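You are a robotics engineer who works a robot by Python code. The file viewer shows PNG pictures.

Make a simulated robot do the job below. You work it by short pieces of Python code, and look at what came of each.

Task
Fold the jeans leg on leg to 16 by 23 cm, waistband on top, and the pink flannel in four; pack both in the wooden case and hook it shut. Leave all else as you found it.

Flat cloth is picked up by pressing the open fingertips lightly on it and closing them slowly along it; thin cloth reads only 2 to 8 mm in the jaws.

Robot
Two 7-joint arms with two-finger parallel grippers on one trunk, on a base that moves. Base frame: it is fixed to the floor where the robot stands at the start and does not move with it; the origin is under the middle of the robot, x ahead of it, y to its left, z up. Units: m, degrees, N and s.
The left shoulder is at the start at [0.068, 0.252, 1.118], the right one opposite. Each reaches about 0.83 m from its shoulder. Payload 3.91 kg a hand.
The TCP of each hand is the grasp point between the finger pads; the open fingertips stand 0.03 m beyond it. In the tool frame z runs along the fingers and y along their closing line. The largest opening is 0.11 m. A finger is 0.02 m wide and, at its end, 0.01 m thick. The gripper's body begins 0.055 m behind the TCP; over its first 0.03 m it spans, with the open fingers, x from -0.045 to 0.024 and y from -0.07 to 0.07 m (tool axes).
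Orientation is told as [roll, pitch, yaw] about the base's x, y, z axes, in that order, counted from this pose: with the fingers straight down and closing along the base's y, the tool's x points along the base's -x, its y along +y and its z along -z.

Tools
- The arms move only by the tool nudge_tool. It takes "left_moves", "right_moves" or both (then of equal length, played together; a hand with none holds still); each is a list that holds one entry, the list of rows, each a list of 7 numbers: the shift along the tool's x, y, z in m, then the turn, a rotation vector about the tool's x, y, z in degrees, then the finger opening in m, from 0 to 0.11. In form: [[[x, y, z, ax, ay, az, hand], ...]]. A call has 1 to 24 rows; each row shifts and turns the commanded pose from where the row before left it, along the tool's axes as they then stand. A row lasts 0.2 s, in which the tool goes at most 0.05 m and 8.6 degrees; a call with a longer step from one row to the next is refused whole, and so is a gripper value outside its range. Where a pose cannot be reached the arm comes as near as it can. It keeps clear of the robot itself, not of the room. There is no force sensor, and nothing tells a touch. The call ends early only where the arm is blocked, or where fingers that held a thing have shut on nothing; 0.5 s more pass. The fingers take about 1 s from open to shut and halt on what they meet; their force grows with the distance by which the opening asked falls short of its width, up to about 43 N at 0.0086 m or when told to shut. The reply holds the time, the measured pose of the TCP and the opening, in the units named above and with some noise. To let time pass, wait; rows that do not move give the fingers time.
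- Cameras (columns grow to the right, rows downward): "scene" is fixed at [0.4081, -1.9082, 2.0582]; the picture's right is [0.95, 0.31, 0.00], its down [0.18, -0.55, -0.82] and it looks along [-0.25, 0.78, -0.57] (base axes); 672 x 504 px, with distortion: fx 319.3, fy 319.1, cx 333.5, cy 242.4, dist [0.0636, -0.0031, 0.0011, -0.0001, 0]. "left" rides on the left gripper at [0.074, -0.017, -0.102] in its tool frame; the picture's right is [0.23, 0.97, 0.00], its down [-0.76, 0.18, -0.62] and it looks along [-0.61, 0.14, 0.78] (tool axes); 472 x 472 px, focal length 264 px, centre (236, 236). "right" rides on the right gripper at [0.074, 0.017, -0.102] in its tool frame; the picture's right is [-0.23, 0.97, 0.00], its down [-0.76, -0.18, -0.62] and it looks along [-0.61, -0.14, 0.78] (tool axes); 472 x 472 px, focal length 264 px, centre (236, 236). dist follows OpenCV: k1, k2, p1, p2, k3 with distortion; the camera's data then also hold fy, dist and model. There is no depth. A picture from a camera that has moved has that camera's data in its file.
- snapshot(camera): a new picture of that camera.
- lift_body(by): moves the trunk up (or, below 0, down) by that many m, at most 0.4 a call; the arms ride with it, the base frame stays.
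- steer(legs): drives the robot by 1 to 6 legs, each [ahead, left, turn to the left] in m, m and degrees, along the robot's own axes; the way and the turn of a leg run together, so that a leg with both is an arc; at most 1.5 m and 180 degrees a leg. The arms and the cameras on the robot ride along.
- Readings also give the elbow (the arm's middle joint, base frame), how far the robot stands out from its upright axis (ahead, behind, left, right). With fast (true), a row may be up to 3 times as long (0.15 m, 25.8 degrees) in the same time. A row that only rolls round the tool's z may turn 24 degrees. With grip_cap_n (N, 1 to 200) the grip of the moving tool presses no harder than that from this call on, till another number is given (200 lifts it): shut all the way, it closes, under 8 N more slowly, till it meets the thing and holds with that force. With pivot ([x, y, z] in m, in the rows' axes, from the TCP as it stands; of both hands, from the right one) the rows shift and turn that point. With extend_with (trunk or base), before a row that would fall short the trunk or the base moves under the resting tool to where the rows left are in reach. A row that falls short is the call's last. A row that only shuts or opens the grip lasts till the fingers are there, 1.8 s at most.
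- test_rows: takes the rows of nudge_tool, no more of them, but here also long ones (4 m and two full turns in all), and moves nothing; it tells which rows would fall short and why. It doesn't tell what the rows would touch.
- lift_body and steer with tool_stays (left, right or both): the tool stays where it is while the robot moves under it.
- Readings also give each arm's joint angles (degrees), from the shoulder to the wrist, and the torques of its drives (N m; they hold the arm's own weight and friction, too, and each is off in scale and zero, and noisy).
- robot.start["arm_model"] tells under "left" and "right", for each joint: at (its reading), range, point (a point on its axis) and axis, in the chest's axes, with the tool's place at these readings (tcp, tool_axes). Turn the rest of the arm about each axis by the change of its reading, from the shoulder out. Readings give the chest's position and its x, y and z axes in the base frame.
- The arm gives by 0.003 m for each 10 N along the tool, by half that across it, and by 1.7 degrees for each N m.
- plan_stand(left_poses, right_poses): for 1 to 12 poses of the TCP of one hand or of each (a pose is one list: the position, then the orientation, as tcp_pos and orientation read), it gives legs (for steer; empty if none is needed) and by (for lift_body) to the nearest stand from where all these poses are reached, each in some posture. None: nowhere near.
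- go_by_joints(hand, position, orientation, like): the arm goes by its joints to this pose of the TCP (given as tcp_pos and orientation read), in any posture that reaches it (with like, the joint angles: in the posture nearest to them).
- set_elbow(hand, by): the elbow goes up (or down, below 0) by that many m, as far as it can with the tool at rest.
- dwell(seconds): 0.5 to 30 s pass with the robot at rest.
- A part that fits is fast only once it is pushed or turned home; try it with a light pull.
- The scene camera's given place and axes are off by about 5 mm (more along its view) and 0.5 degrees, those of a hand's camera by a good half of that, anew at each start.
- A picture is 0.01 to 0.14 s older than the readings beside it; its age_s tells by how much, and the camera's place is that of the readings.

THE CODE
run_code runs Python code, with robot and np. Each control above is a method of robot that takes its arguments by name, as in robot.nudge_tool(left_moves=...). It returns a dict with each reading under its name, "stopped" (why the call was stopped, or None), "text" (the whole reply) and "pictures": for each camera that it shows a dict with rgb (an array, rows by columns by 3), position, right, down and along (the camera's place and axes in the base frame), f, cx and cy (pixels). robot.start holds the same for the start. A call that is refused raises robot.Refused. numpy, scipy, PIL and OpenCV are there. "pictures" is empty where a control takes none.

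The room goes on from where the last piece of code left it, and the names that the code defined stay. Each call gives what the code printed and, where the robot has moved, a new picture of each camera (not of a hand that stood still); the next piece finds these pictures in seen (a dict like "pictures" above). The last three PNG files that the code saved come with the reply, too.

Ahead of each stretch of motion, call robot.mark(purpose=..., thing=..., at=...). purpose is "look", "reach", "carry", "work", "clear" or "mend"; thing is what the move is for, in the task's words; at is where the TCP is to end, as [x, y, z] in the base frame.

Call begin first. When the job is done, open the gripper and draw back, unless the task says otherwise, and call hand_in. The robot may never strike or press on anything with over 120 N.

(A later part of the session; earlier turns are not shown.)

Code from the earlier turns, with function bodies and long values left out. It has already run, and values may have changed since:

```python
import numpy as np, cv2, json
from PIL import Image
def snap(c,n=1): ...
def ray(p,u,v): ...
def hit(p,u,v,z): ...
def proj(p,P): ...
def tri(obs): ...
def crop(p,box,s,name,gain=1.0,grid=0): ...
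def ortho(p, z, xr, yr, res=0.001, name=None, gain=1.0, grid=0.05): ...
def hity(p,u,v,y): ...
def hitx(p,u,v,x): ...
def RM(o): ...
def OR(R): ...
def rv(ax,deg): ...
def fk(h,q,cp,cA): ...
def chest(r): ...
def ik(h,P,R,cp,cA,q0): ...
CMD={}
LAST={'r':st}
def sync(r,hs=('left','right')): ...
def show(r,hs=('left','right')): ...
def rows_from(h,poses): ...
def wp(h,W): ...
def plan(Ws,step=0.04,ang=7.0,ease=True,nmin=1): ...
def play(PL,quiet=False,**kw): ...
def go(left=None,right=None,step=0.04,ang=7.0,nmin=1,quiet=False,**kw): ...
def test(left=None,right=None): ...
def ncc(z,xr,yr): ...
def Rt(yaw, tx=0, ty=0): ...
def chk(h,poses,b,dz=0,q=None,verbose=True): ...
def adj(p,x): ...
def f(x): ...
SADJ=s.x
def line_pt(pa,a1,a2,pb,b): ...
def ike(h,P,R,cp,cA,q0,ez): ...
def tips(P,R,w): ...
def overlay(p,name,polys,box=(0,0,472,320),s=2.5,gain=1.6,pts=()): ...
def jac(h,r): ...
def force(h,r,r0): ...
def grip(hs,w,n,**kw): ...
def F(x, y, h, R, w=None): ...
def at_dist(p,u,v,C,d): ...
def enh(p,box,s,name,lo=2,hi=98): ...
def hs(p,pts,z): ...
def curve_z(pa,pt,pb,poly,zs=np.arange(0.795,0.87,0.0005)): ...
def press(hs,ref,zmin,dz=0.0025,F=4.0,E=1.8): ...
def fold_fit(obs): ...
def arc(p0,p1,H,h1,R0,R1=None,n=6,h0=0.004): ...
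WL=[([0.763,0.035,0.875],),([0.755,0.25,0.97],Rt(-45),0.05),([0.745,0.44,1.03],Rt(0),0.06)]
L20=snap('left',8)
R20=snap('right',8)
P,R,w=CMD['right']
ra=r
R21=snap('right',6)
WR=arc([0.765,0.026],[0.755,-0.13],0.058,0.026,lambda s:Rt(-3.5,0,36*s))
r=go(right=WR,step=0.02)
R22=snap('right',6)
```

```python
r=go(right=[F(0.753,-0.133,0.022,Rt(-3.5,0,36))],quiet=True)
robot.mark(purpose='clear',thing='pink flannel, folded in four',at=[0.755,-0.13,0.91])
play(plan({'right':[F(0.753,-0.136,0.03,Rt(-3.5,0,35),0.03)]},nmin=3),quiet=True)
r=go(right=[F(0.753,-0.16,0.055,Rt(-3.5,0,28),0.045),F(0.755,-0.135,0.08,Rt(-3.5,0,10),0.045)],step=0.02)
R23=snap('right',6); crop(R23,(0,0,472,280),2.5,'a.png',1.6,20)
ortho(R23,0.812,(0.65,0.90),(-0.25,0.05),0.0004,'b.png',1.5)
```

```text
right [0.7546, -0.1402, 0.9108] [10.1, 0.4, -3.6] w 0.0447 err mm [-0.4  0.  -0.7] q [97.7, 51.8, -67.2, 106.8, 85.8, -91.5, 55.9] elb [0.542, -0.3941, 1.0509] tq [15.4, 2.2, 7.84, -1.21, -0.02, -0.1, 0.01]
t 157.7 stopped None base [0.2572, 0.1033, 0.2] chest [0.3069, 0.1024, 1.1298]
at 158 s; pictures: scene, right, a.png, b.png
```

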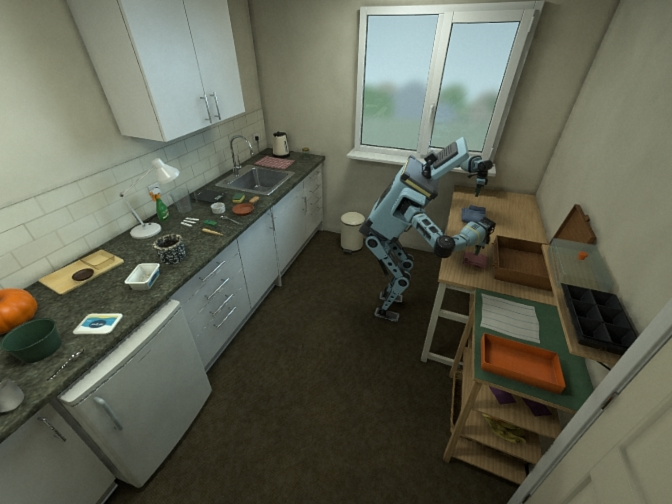

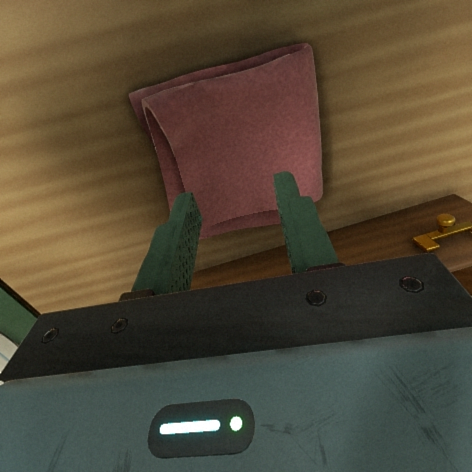

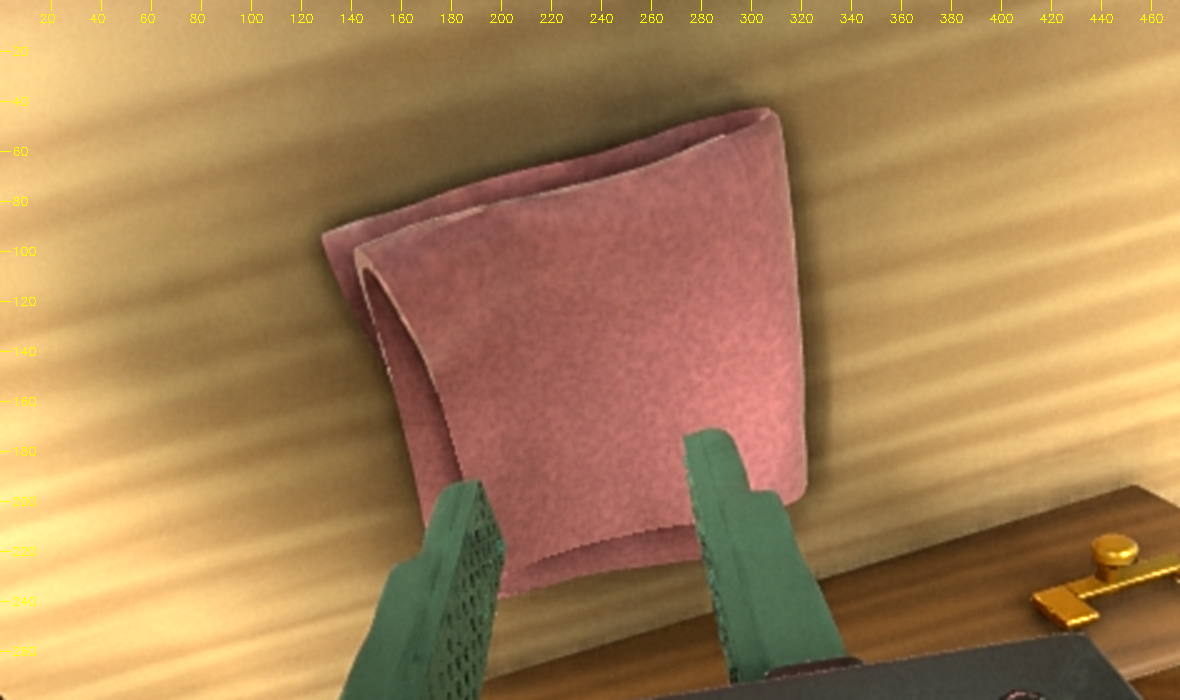

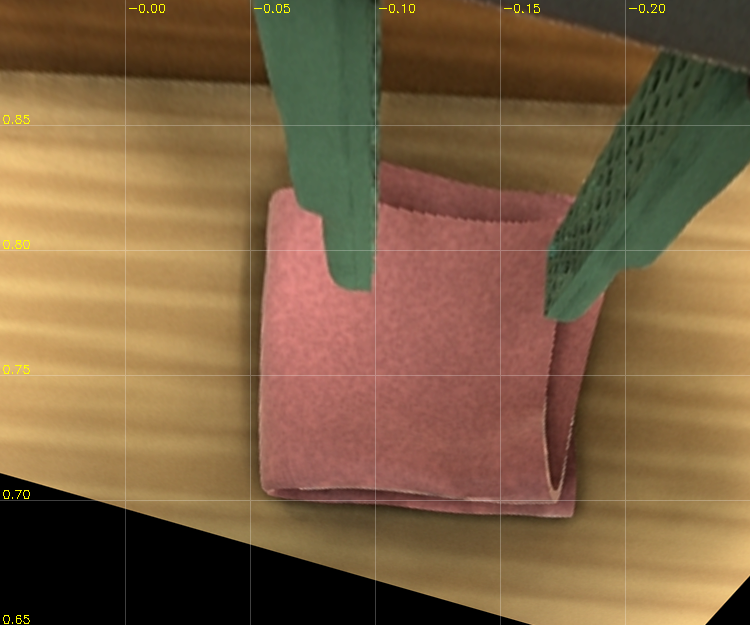

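```python
robot.mark(purpose='reach',thing='folded edge of the pink flannel',at=[0.765,-0.08,0.84])
Rf=Rt(-2.5,0,-3)
r=go(right=[([0.763,-0.085,0.88],Rf,0.05),([0.764,-0.080,0.858],)],step=0.02,quiet=True); ra=r
R23=snap('right',4); P,R,w=CMD['right']; overlay(R23,'a.png',tips(np.r_[P[:2],0.838],R,w),box=(80,20,380,280),s=3.5,gain=1.5)
```

```text
at 159 s; pictures: scene, right, a.png
```

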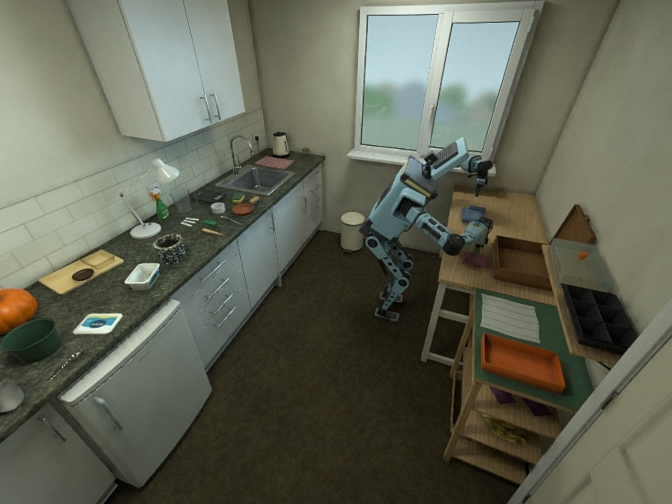

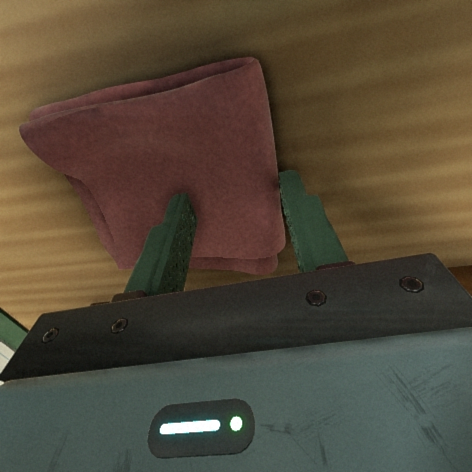

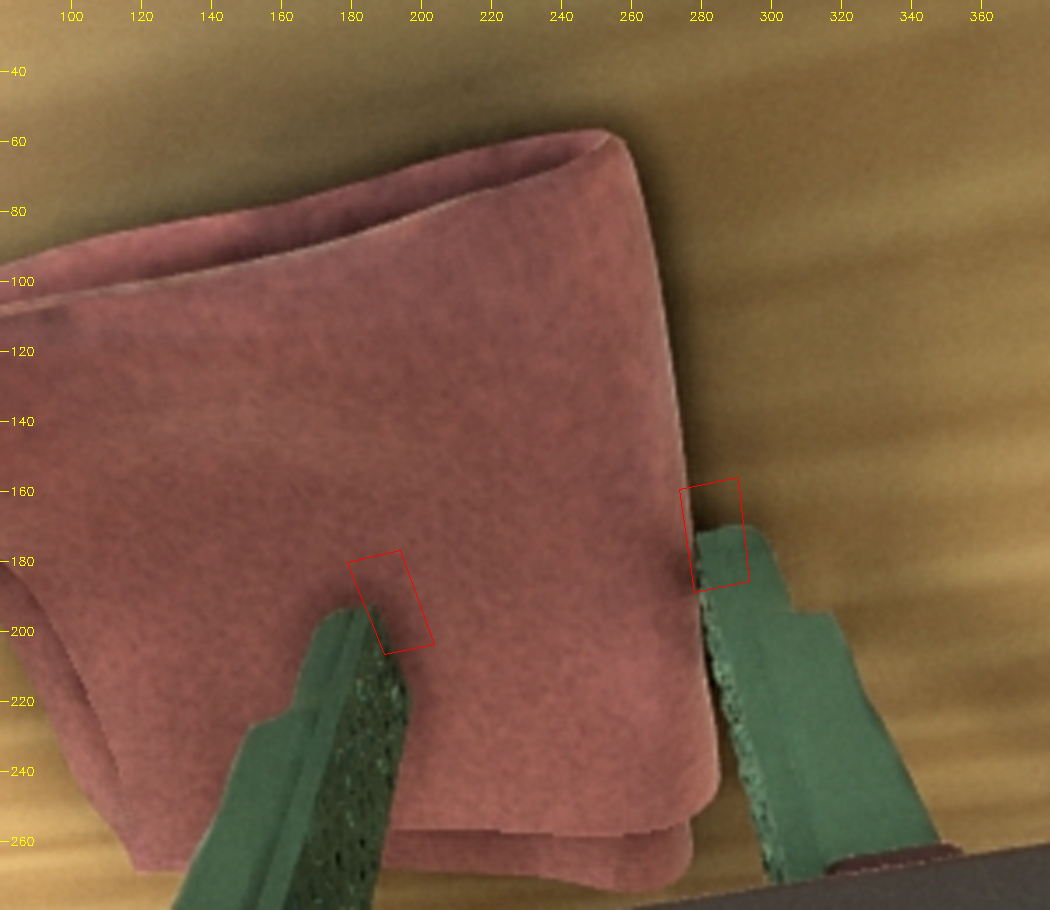

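```python
Rf=Rt(-2.5,0,-8)
r=go(right=[([0.764,-0.073,0.851],Rf),([0.764,-0.073,0.8365],)],step=0.006,quiet=True); print(r['right_tcp_pos'],force('right',r,ra).round(1))
robot.mark(purpose='work',thing='pinch the fold of the pink flannel',at=[0.764,-0.09,0.839])
r=go(right=[([0.7635,-0.090,0.8365],Rt(-2.5,0,-12),0.014)],nmin=8,quiet=True)
r=grip(('right',),0.0,1)
crop(snap('right',6),(0,20,400,280),3,'a.png',1.6,20)
```

```text
[0.7636, -0.0725, 0.8378] [-2.3 -2.1  5.8]
right [0.7632, -0.0879, 0.839] [-12.4, -0.6, -2.2] w 0.0126 err mm [-0.3  2.1  2.5] q [99.6, 34.1, -81.5, 99.4, 69.0, -101.4, 65.8] elb [0.603, -0.3111, 1.0309] tq [14.68, 0.27, 5.52, -1.13, -0.14, -0.29, 0.08]
t 163.5 stopped None base [0.2573, 0.1033, 0.2] chest [0.3067, 0.1029, 1.1293]
at 164 s; pictures: scene, right, a.png
```

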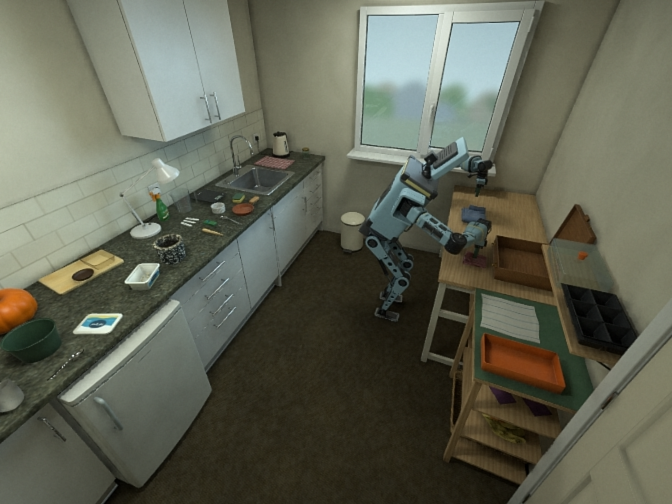

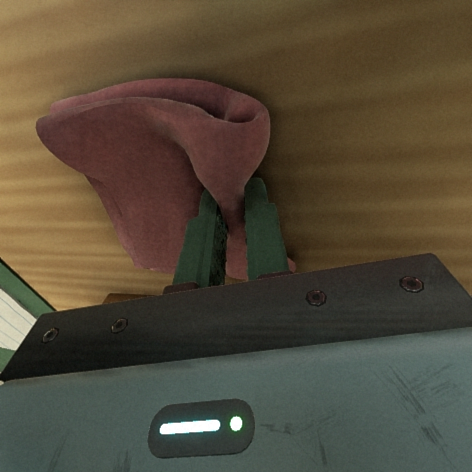

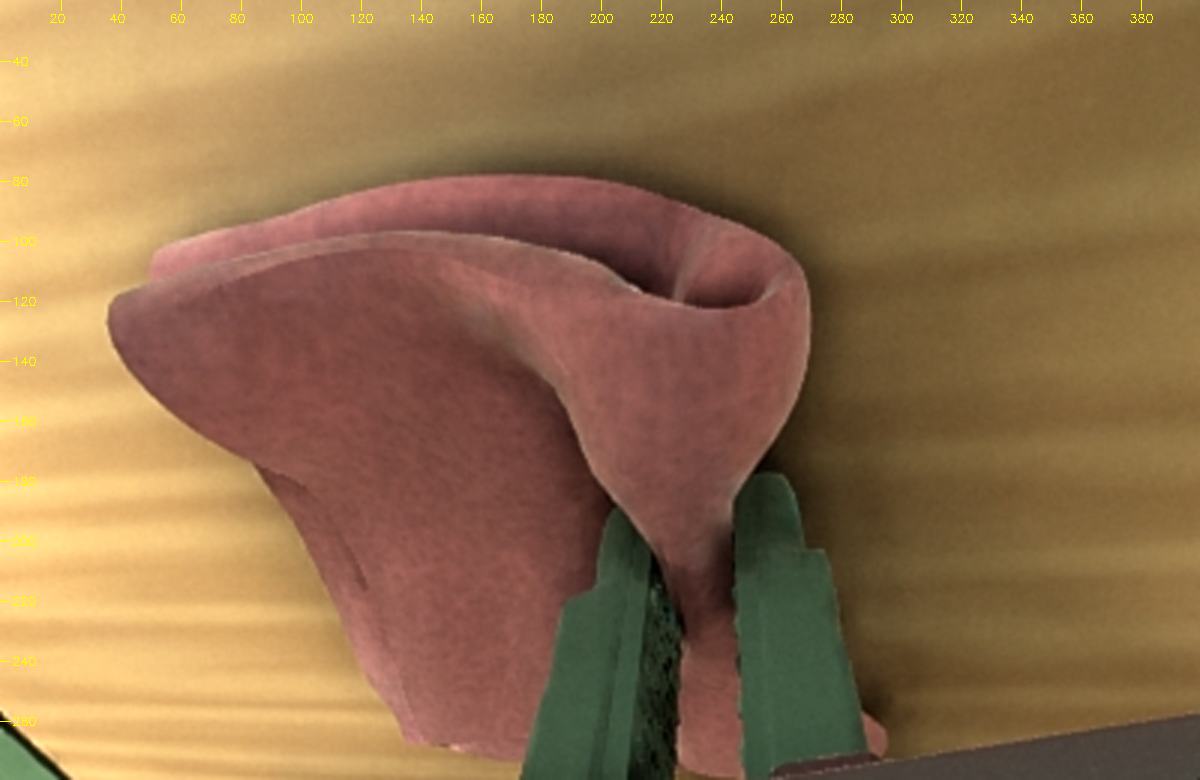

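```python
robot.mark(purpose='carry',thing='pink flannel into the wooden case',at=[1.065,-0.17,0.85])
r=go(right=[([0.764,-0.095,0.88],Rt(-2.5,0,-14)),([0.78,-0.13,0.97],Rt(-3,0,-20)),([0.80,-0.15,1.015],Rt(-3,0,-22))],step=0.03)
R24=snap('right',6); crop(R24,(0,0,472,280),2.5,'a.png',1.6,20)
Sa=adj(snap('scene',10),SADJ); crop(Sa,(450,190,530,270),11,'c.png',1.6,10)
```

```text
right [0.7991, -0.1496, 1.0137] [-21.9, -1.0, -2.6] w 0.0117 err mm [-0.9  0.4 -1.3] q [138.0, 34.6, -105.9, 92.9, 93.4, -103.0, 57.3] elb [0.601, -0.3148, 1.2092] tq [19.38, -2.51, 7.38, -3.48, -0.44, -0.75, 0.06]
t 165.6 stopped None base [0.2573, 0.1033, 0.2] chest [0.3074, 0.1028, 1.1287]
at 168 s; pictures: scene, right, a.png, c.png
```

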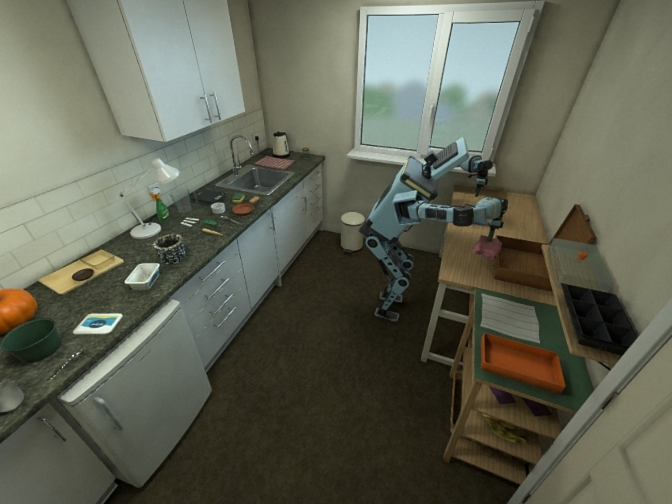

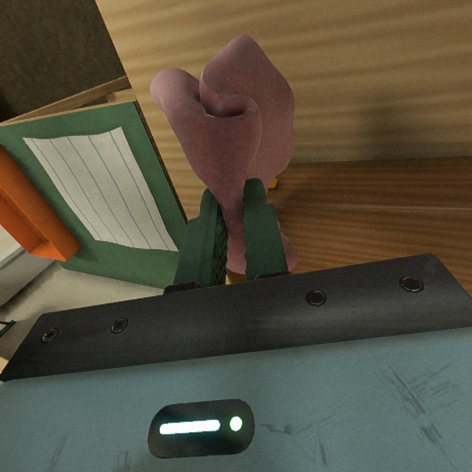

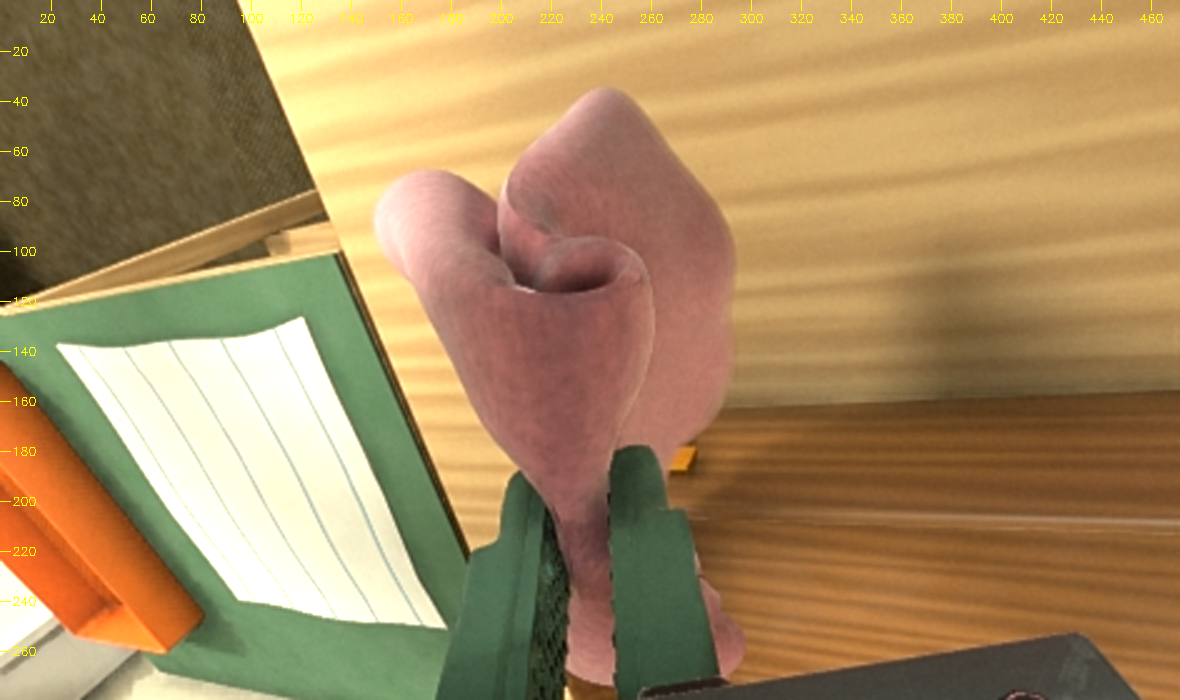

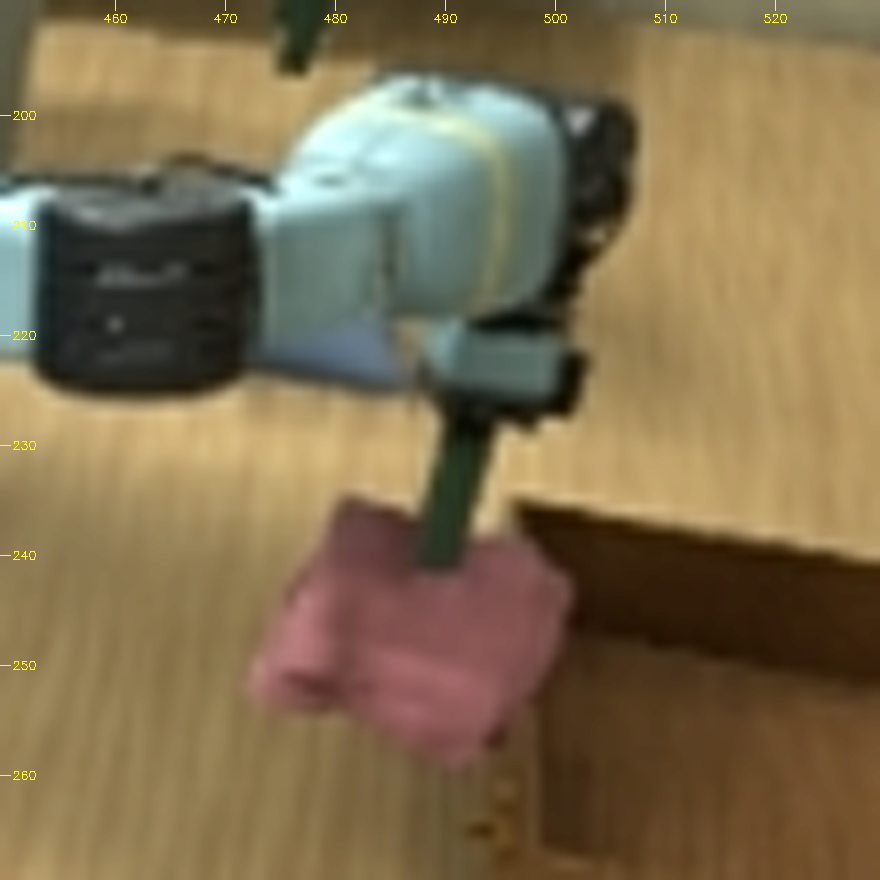

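```python
Ft=CMD['right'][0]+0.03*CMD['right'][1][:,2]; print(Ft.round(3))
for pt in [(242,35),(292,100),(292,150),(150,85)]:
    print(pt,[(hit(R24,*pt,z).round(3).tolist(),round(float(np.linalg.norm(hit(R24,*pt,z)-Ft)),3),proj(Sa,hit(R24,*pt,z))[0].round(0).tolist()) for z in (0.90,0.92,0.94)])
b=(0.43,0.103)
chk('right',[((0.97,-0.15,1.015),Rt(-3,0,-22)),((1.06,-0.18,0.99),Rt(-3,0,-22)),((1.06,-0.19,0.93),Rt(-3,0,-25)),((1.06,-0.15,0.85),Rt(-3,0,-15))],b)
chk('right',[((1.06,-0.18,0.99),Rt(-3,0,-35)),((1.06,-0.17,0.93),Rt(-3,0,-40))],b)
```

```text
[ 0.8   -0.161  0.987]
(242, 35) [([0.73, -0.17, 0.9], 0.112, [473.0, 252.0]), ([0.73, -0.162, 0.92], 0.097, [473.0, 249.0]), ([0.729, -0.155, 0.94], 0.085, [474.0, 245.0])]
(292, 100) [([0.775, -0.144, 0.9], 0.092, [480.0, 251.0]), ([0.77, -0.139, 0.92], 0.077, [480.0, 248.0]), ([0.765, -0.133, 0.94], 0.065, [480.0, 244.0])]
(292, 150) [([0.812, -0.149, 0.9], 0.089, [487.0, 253.0]), ([0.803, -0.143, 0.92], 0.07, [487.0, 249.0]), ([0.795, -0.138, 0.94], 0.053, [486.0, 246.0])]
(150, 85) [([0.742, -0.258, 0.9], 0.143, [475.0, 261.0]), ([0.74, -0.242, 0.92], 0.12, [476.0, 257.0]), ([0.739, -0.225, 0.94], 0.1, [476.0, 252.0])]
right [ 0.97 -0.15  1.01] e0.0 [ 138.   35. -106.   94.   94. -103.   58.] [ 0.77 -0.32  1.21]
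right [ 1.06 -0.18  0.99] e0.0 [ 133.   27. -108.   68.   89.  -98.   41.] [ 0.8  -0.28  1.19]
right [ 1.06 -0.19  0.93] e0.0 [ 128.   27. -111.   69.   85.  -94.   43.] [ 0.81 -0.28  1.16]
right [ 1.06 -0.15  0.85] e0.0 [ 119.   26. -109.   66.   87.  -84.   45.] [ 0.81 -0.27  1.12]
right [ 1.06 -0.18  0.99] e0.0 [ 134.   22. -114.   67.   84. -103.   43.] [ 0.81 -0.25  1.19]
right [ 1.06 -0.17  0.93] e0.0 [ 128.   18. -117.   66.   80. -100.   47.] [ 0.82 -0.23  1.16]
at 168 s; pictures: none, as the robot has not moved
```

```python
def CP(u,v): return np.array([0.8847+0.998*u-0.061*v,0.094-0.061*u-0.998*v])
r=robot.steer(legs=[[0.175,0,0]]); sync(r); show(r)
WR=[F(*CP(0.195,0.215),0.145,Rt(-3.5,0,-26))]
test(right=WR+[F(*CP(0.197,0.062),0.025,Rt(-3.5,0,-3))])
r=go(right=WR,step=0.03)
R25=snap('right',6)
rim=[np.r_[CP(u,v),0.888] for u,v in[(0,0),(0.282,0),(0.282,0.353),(0,0.353)]]; flo=[np.r_[CP(u,v),0.81] for u,v in[(.009,.009),(0.273,.009),(0.273,0.344),(.009,0.344)]]
def dense(poly,n=20): return [a+(b-a)*t for a,b in zip(poly,poly[1:]+poly[:1]) for t in np.arange(n)/n]
overlay(R25,'a.png',[dense(rim),dense(flo)],gain=1.5)
```

```text
left [0.9195, 0.4385, 1.0274] [-0.2, 0.1, -0.2] w 0.0606 err mm [0. 0. 0.] q [126.7, 60.7, -83.9, 104.3, 97.7, -101.9, 44.6] elb [0.6849, 0.6289, 1.1499] tq [10.35, -1.44, 6.39, -0.73, 0.05, 0.05, 0.24]
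right [0.9718, -0.152, 1.0133] [-21.9, -0.9, -2.8] w 0.0117 err mm [0. 0. 0.] q [137.9, 34.6, -105.9, 92.9, 93.3, -103.0, 57.2] elb [0.7721, -0.316, 1.2089] tq [18.39, -2.62, 7.75, -4.02, -0.39, -0.8, 0.03]
t 169.5 stopped None base [0.4301, 0.1028, -0.2] chest [0.4805, 0.1021, 1.1283]
every row is in reach
right [1.0658, -0.1195, 0.9742] [-25.9, -1.7, -3.2] w 0.0117 err mm [-0.4 -0.2  0.2] q [130.7, 16.6, -109.2, 61.8, 88.5, -99.5, 45.1] elb [0.8189, -0.219, 1.178] tq [22.61, -0.71, 6.11, -3.76, -0.72, -0.83, 0.12]
t 171.7 stopped None base [0.4305, 0.1028, -0.2] chest [0.4805, 0.1022, 1.1276]
at 172 s; pictures: scene, right, left, a.png
```

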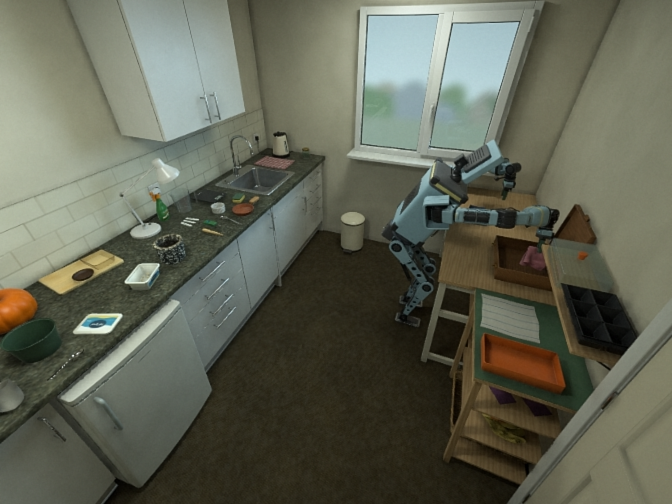

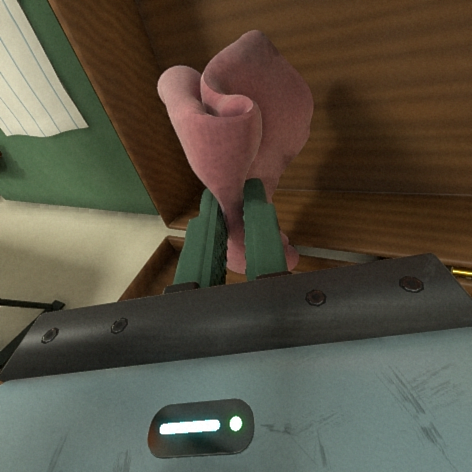

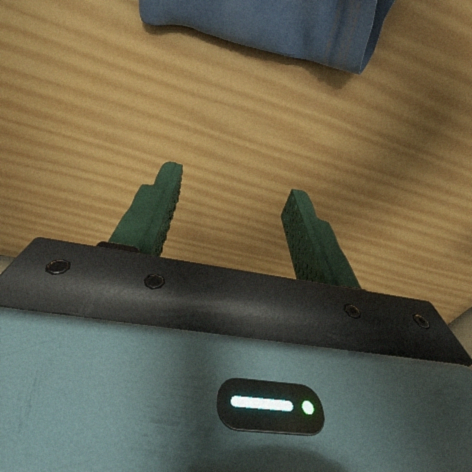

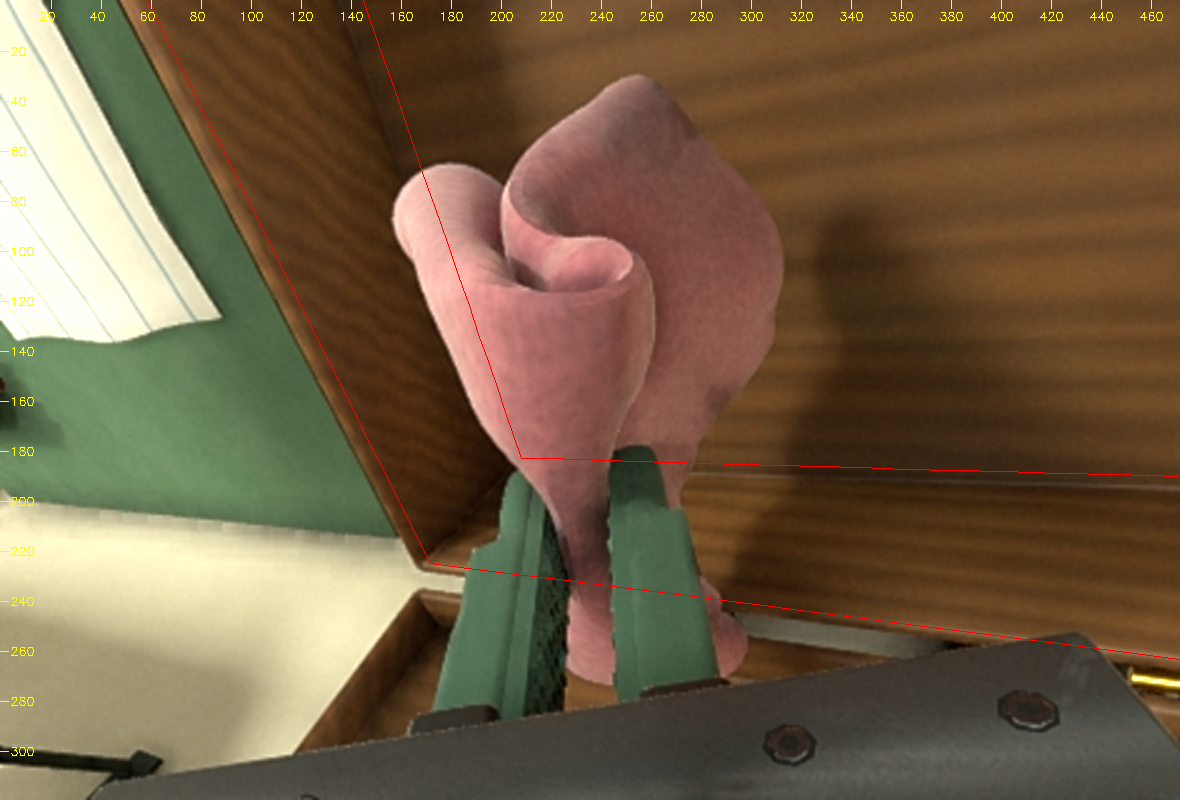

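```python
WR=[F(*CP(0.196,0.228),0.11,Rt(-3.5,0,-26)),F(*CP(0.196,0.212),0.09,Rt(-3.5,0,-26)),F(*CP(0.197,0.165),0.078,Rt(-3.5,0,-24)),F(*CP(0.197,0.14),0.066,Rt(-3.5,0,-21))]
r=go(right=WR,step=0.015)
R25=snap('right',6); crop(R25,(40,0,440,280),3,'a.png',1.6,20)
```

```text
right [1.0722, -0.0473, 0.8964] [-21.2, -1.3, -3.1] w 0.0117 err mm [-0.6 -0.3  0.4] q [121.5, 7.1, -107.7, 52.1, 87.8, -93.1, 47.5] elb [0.831, -0.164, 1.128] tq [22.66, -0.94, 6.25, -3.4, -0.38, -0.43, 0.11]
t 174.6 stopped None base [0.4306, 0.1028, -0.2] chest [0.4802, 0.1024, 1.1284]
at 175 s; pictures: scene, right, a.png
```

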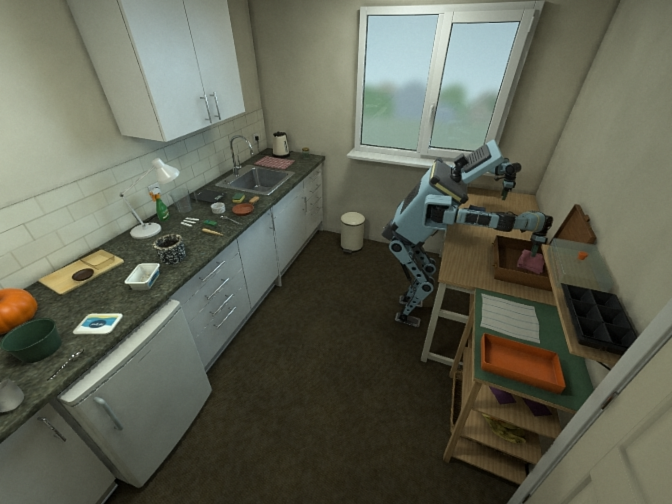

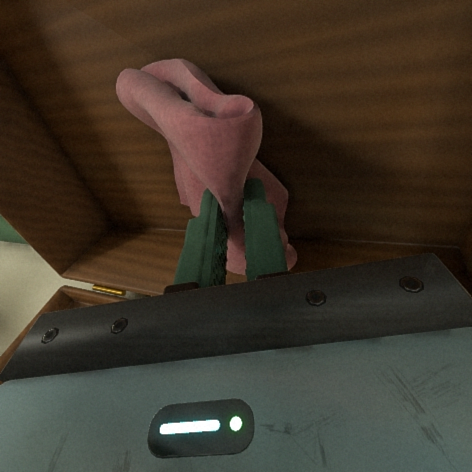

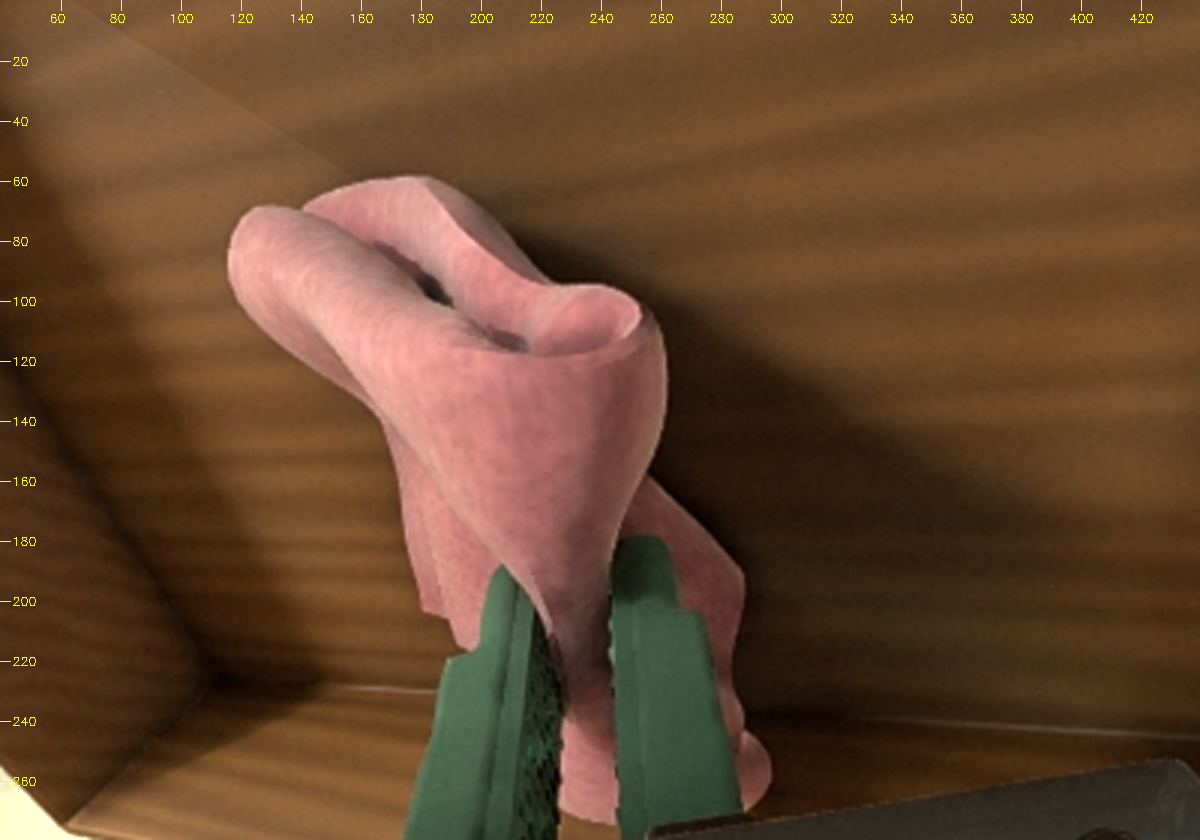

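```python
WR=[F(*CP(0.197,0.105),0.048,Rt(-3.5,0,-15)),F(*CP(0.197,0.078),0.032,Rt(-3.5,0,-9)),F(*CP(0.197,0.066),0.023,Rt(-3.5,0,-6))]
r=go(right=WR,step=0.012)
R25=snap('right',6); crop(R25,(20,0,420,280),3,'a.png',1.6,20)
```

```text
right [1.0768, 0.0189, 0.8554] [-6.0, -0.5, -3.5] w 0.0114 err mm [-0.5 -0.4  0.6] q [114.9, 3.3, -100.0, 45.3, 90.2, -84.3, 45.8] elb [0.8301, -0.141, 1.0931] tq [21.19, -1.25, 5.74, -3.06, 0.02, -0.36, 0.1]
t 177.0 stopped None base [0.4306, 0.1028, -0.2] chest [0.4801, 0.1022, 1.1284]
at 177 s; pictures: scene, right, a.png
```

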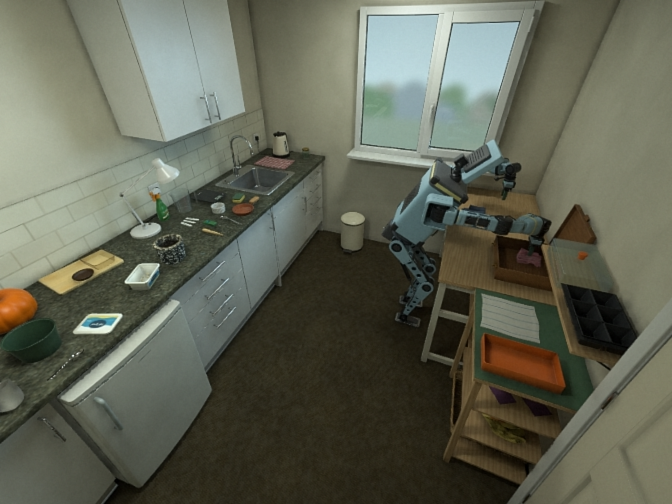

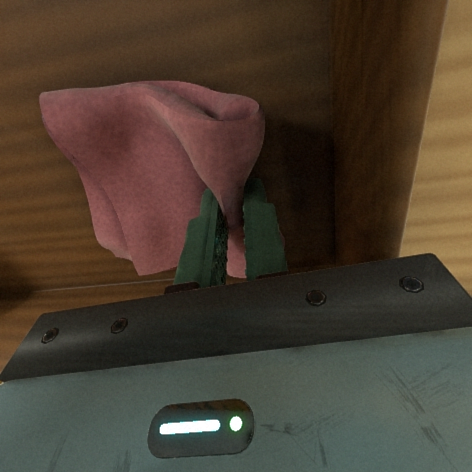

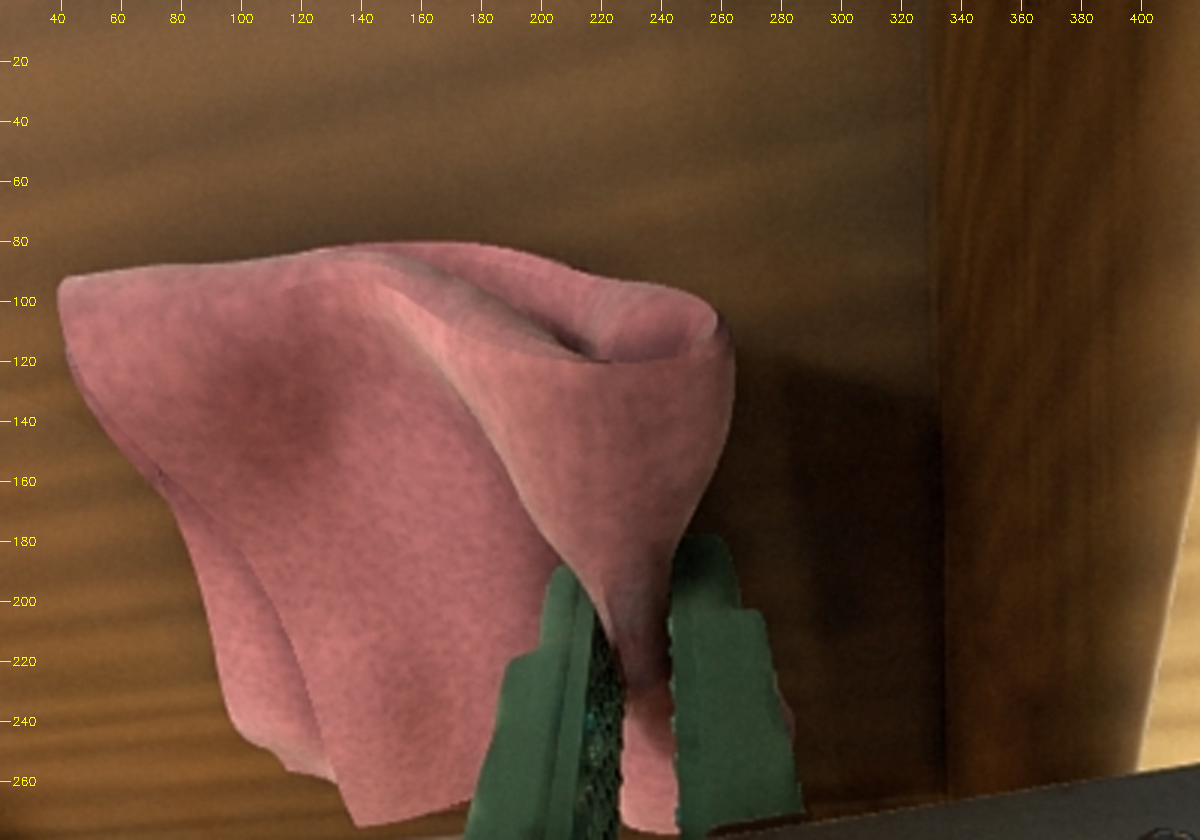

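```python
r=go(right=[F(*CP(0.196,0.061),0.022,Rt(-3.5,0,-5))],quiet=True)
robot.mark(purpose='clear',thing='pink flannel in the case',at=[1.04,0.0,0.98])
play(plan({'right':[F(*CP(0.196,0.056),0.028,Rt(-3.5,0,-4),0.04)]},nmin=4),quiet=True)
r=go(right=[F(*CP(0.194,0.058),0.06,Rt(-3.5,0,-3),0.045),F(*CP(0.165,0.075),0.145,Rt(-3.5,0,0),0.075)],step=0.028)
R26=snap('right',8); crop(R26,(20,0,420,280),3,'a.png',1.6,20)
ortho(R26,0.82,(0.92,1.20),(-0.15,0.15),0.0004,'b.png',1.6)
```

```text
right [1.0441, 0.0089, 0.9778] [-0.2, -0.2, -3.4] w 0.0747 err mm [-0.7 -0.2  0.8] q [126.2, 14.8, -95.4, 65.4, 98.1, -90.2, 53.5] elb [0.8231, -0.2069, 1.162] tq [21.06, -0.61, 7.37, -3.16, -0.09, -0.27, 0.06]
t 180.4 stopped None base [0.4306, 0.1028, -0.2] chest [0.4804, 0.1021, 1.1289]
at 180 s; pictures: scene, right, a.png, b.png
```

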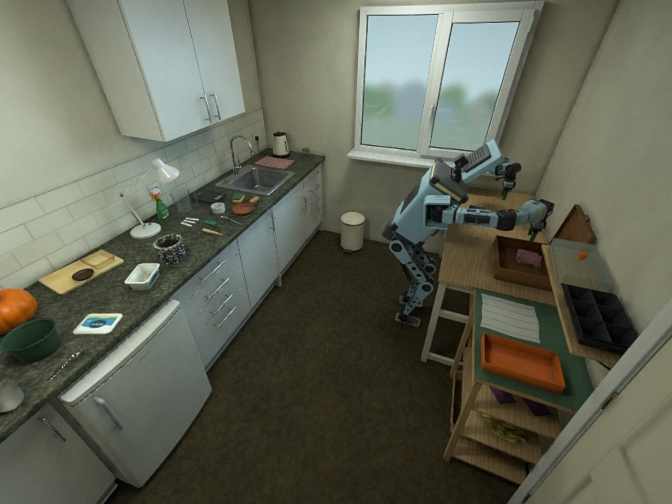

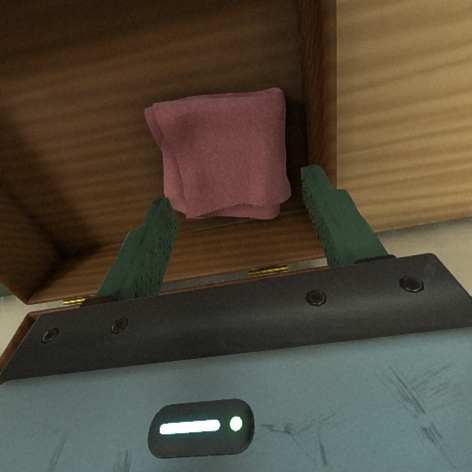

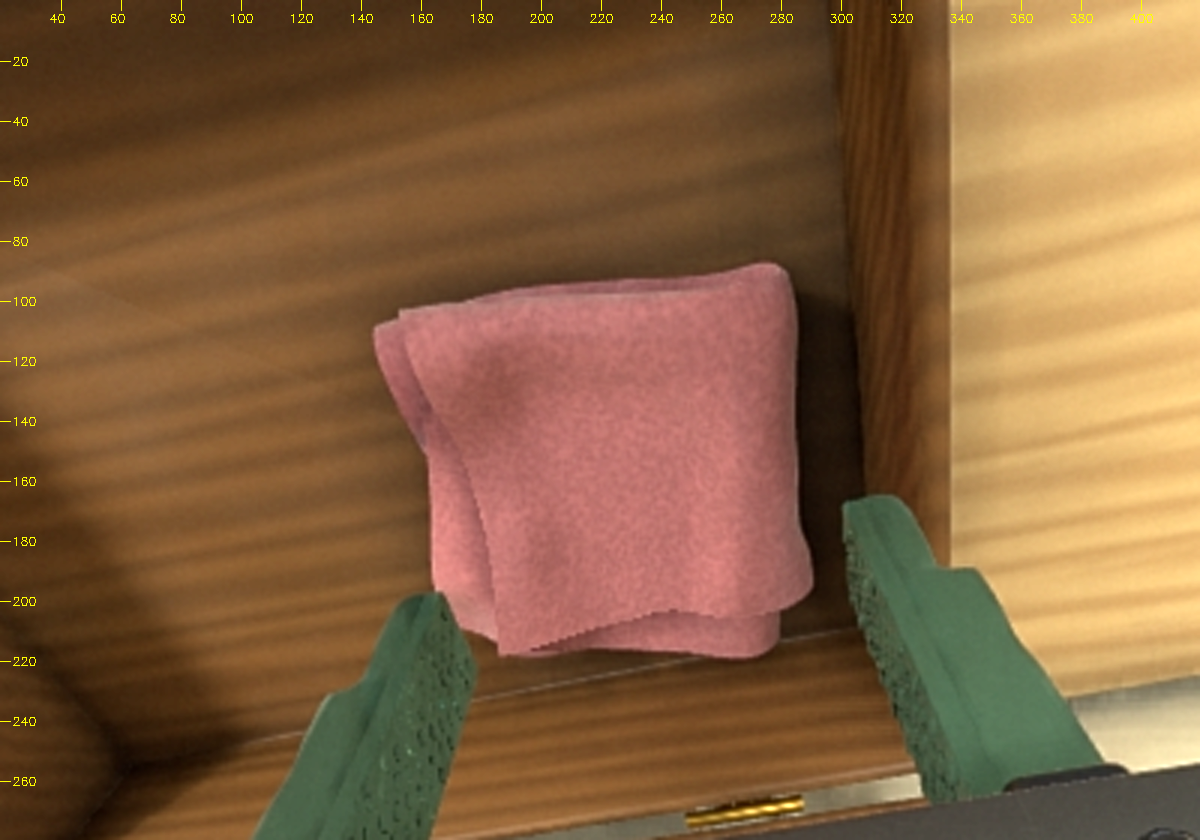

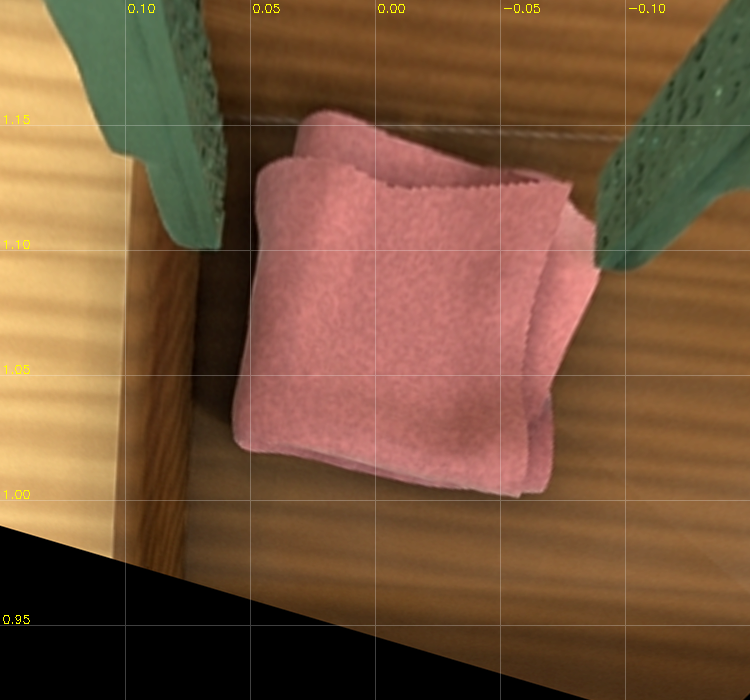

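```python
R26=snap('right',16)
a=R26['rgb'][80:235,135:300].astype(float); g=a[...,0]; b=np.clip((a-20)*1.75,0,255).astype(np.uint8)
Image.fromarray(cv2.resize(b,None,fx=7,fy=7,interpolation=cv2.INTER_LANCZOS4)).save('a.png')
Sa=adj(snap('scene',24),SADJ); crop(Sa,(505,240,555,280),22,'b.png',2.2,5)
```

```text
at 180 s; pictures: a.png, b.png
```

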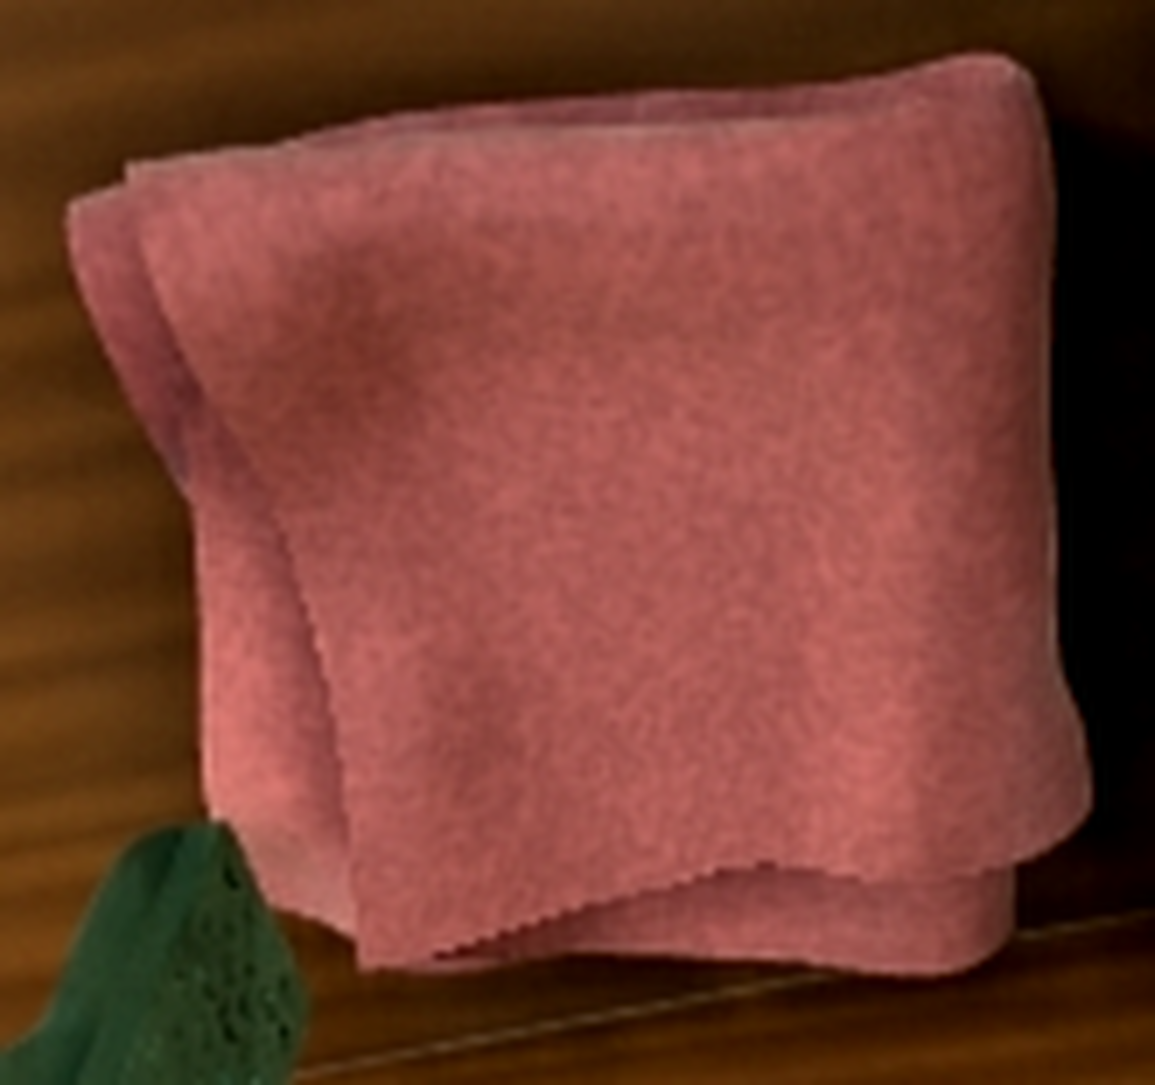

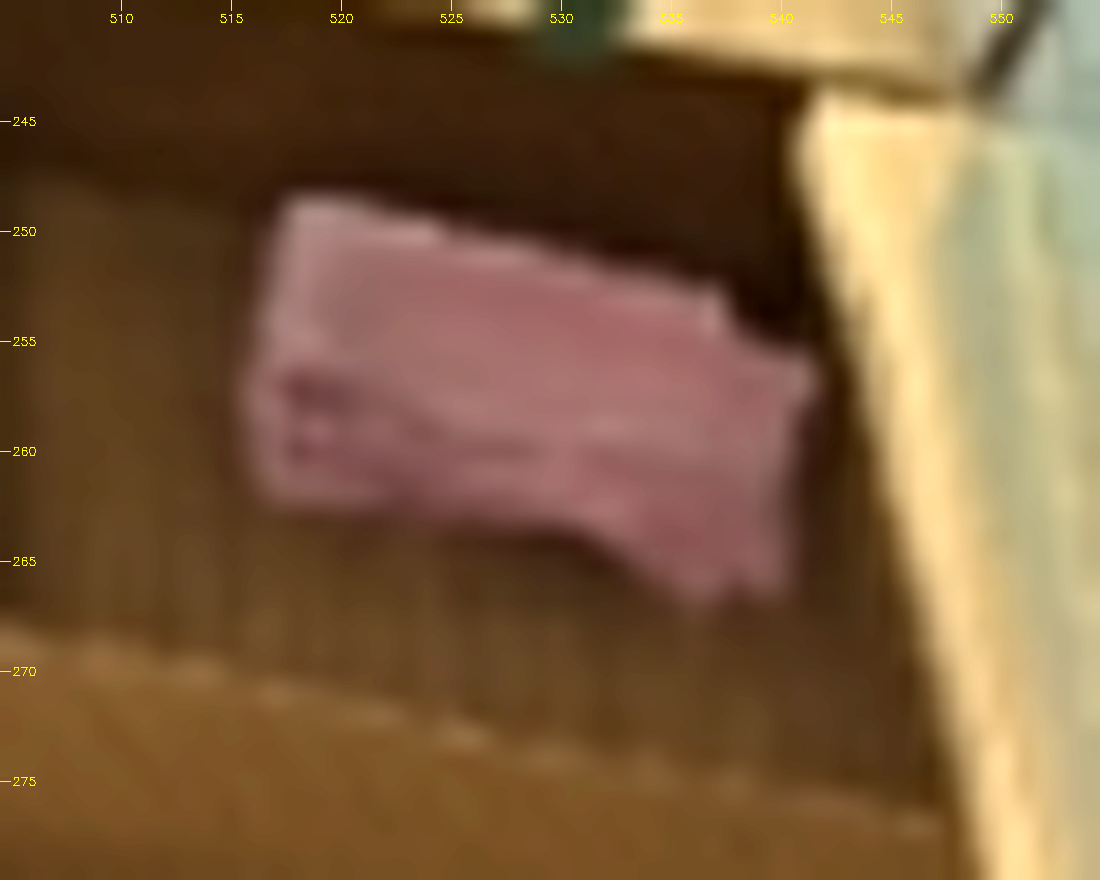

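```python
rr=LAST['r']; Pt=np.array(rr['right_tcp_pos']); Rr_=RM(rr['right_orientation'])
CAMR={k:Rr_.T@(R26[k]-(Pt if k=='position' else 0)) for k in('position','right','down','along')}
def camat(P,o,C=CAMR):
    R=RM(o); q={k:R@C[k]+(np.array(P) if k=='position' else 0) for k in C}; q.update(f=263.5,cx=236,cy=236); return q
def UV(P): d=np.array(P[:2])-[0.8847,0.094]; return np.array([d@[0.998,-0.061],d@[-0.061,-0.998]]).round(3)
c=camat([1.0722,-0.0473,0.8964],[-21.2,-1.3,-3.1])
for pt in[(288,190),(255,158),(283,230),(180,60),(140,70),(180,203)]:
    print(pt,[UV(hit(c,*pt,z)) for z in(0.812,0.83,0.85)])
print([UV(hit(R26,u,v,0.818)) for u,v in[(144,110),(163,155),(164,195),(175,209),(284,92),(290,195),(278,217)]])
```

```text
(288, 190) [array([0.228, 0.126]), array([0.216, 0.12 ]), array([0.203, 0.115])]
(255, 158) [array([0.2  , 0.147]), array([0.191, 0.14 ]), array([0.182, 0.132])]
(283, 230) [array([0.269, 0.134]), array([0.253, 0.128]), array([0.235, 0.122])]
(180, 60) [array([0.131, 0.184]), array([0.13 , 0.173]), array([0.128, 0.161])]
(140, 70) [array([0.131, 0.218]), array([0.13 , 0.203]), array([0.128, 0.187])]
(180, 203) [array([0.242, 0.233]), array([0.229, 0.217]), array([0.214, 0.198])]
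[array([0.129, 0.155]), array([0.173, 0.154]), array([0.217, 0.172]), array([0.238, 0.166]), array([0.144, 0.027]), array([0.249, 0.032]), array([0.276, 0.049])]
at 180 s; pictures: none, as the robot has not moved
```

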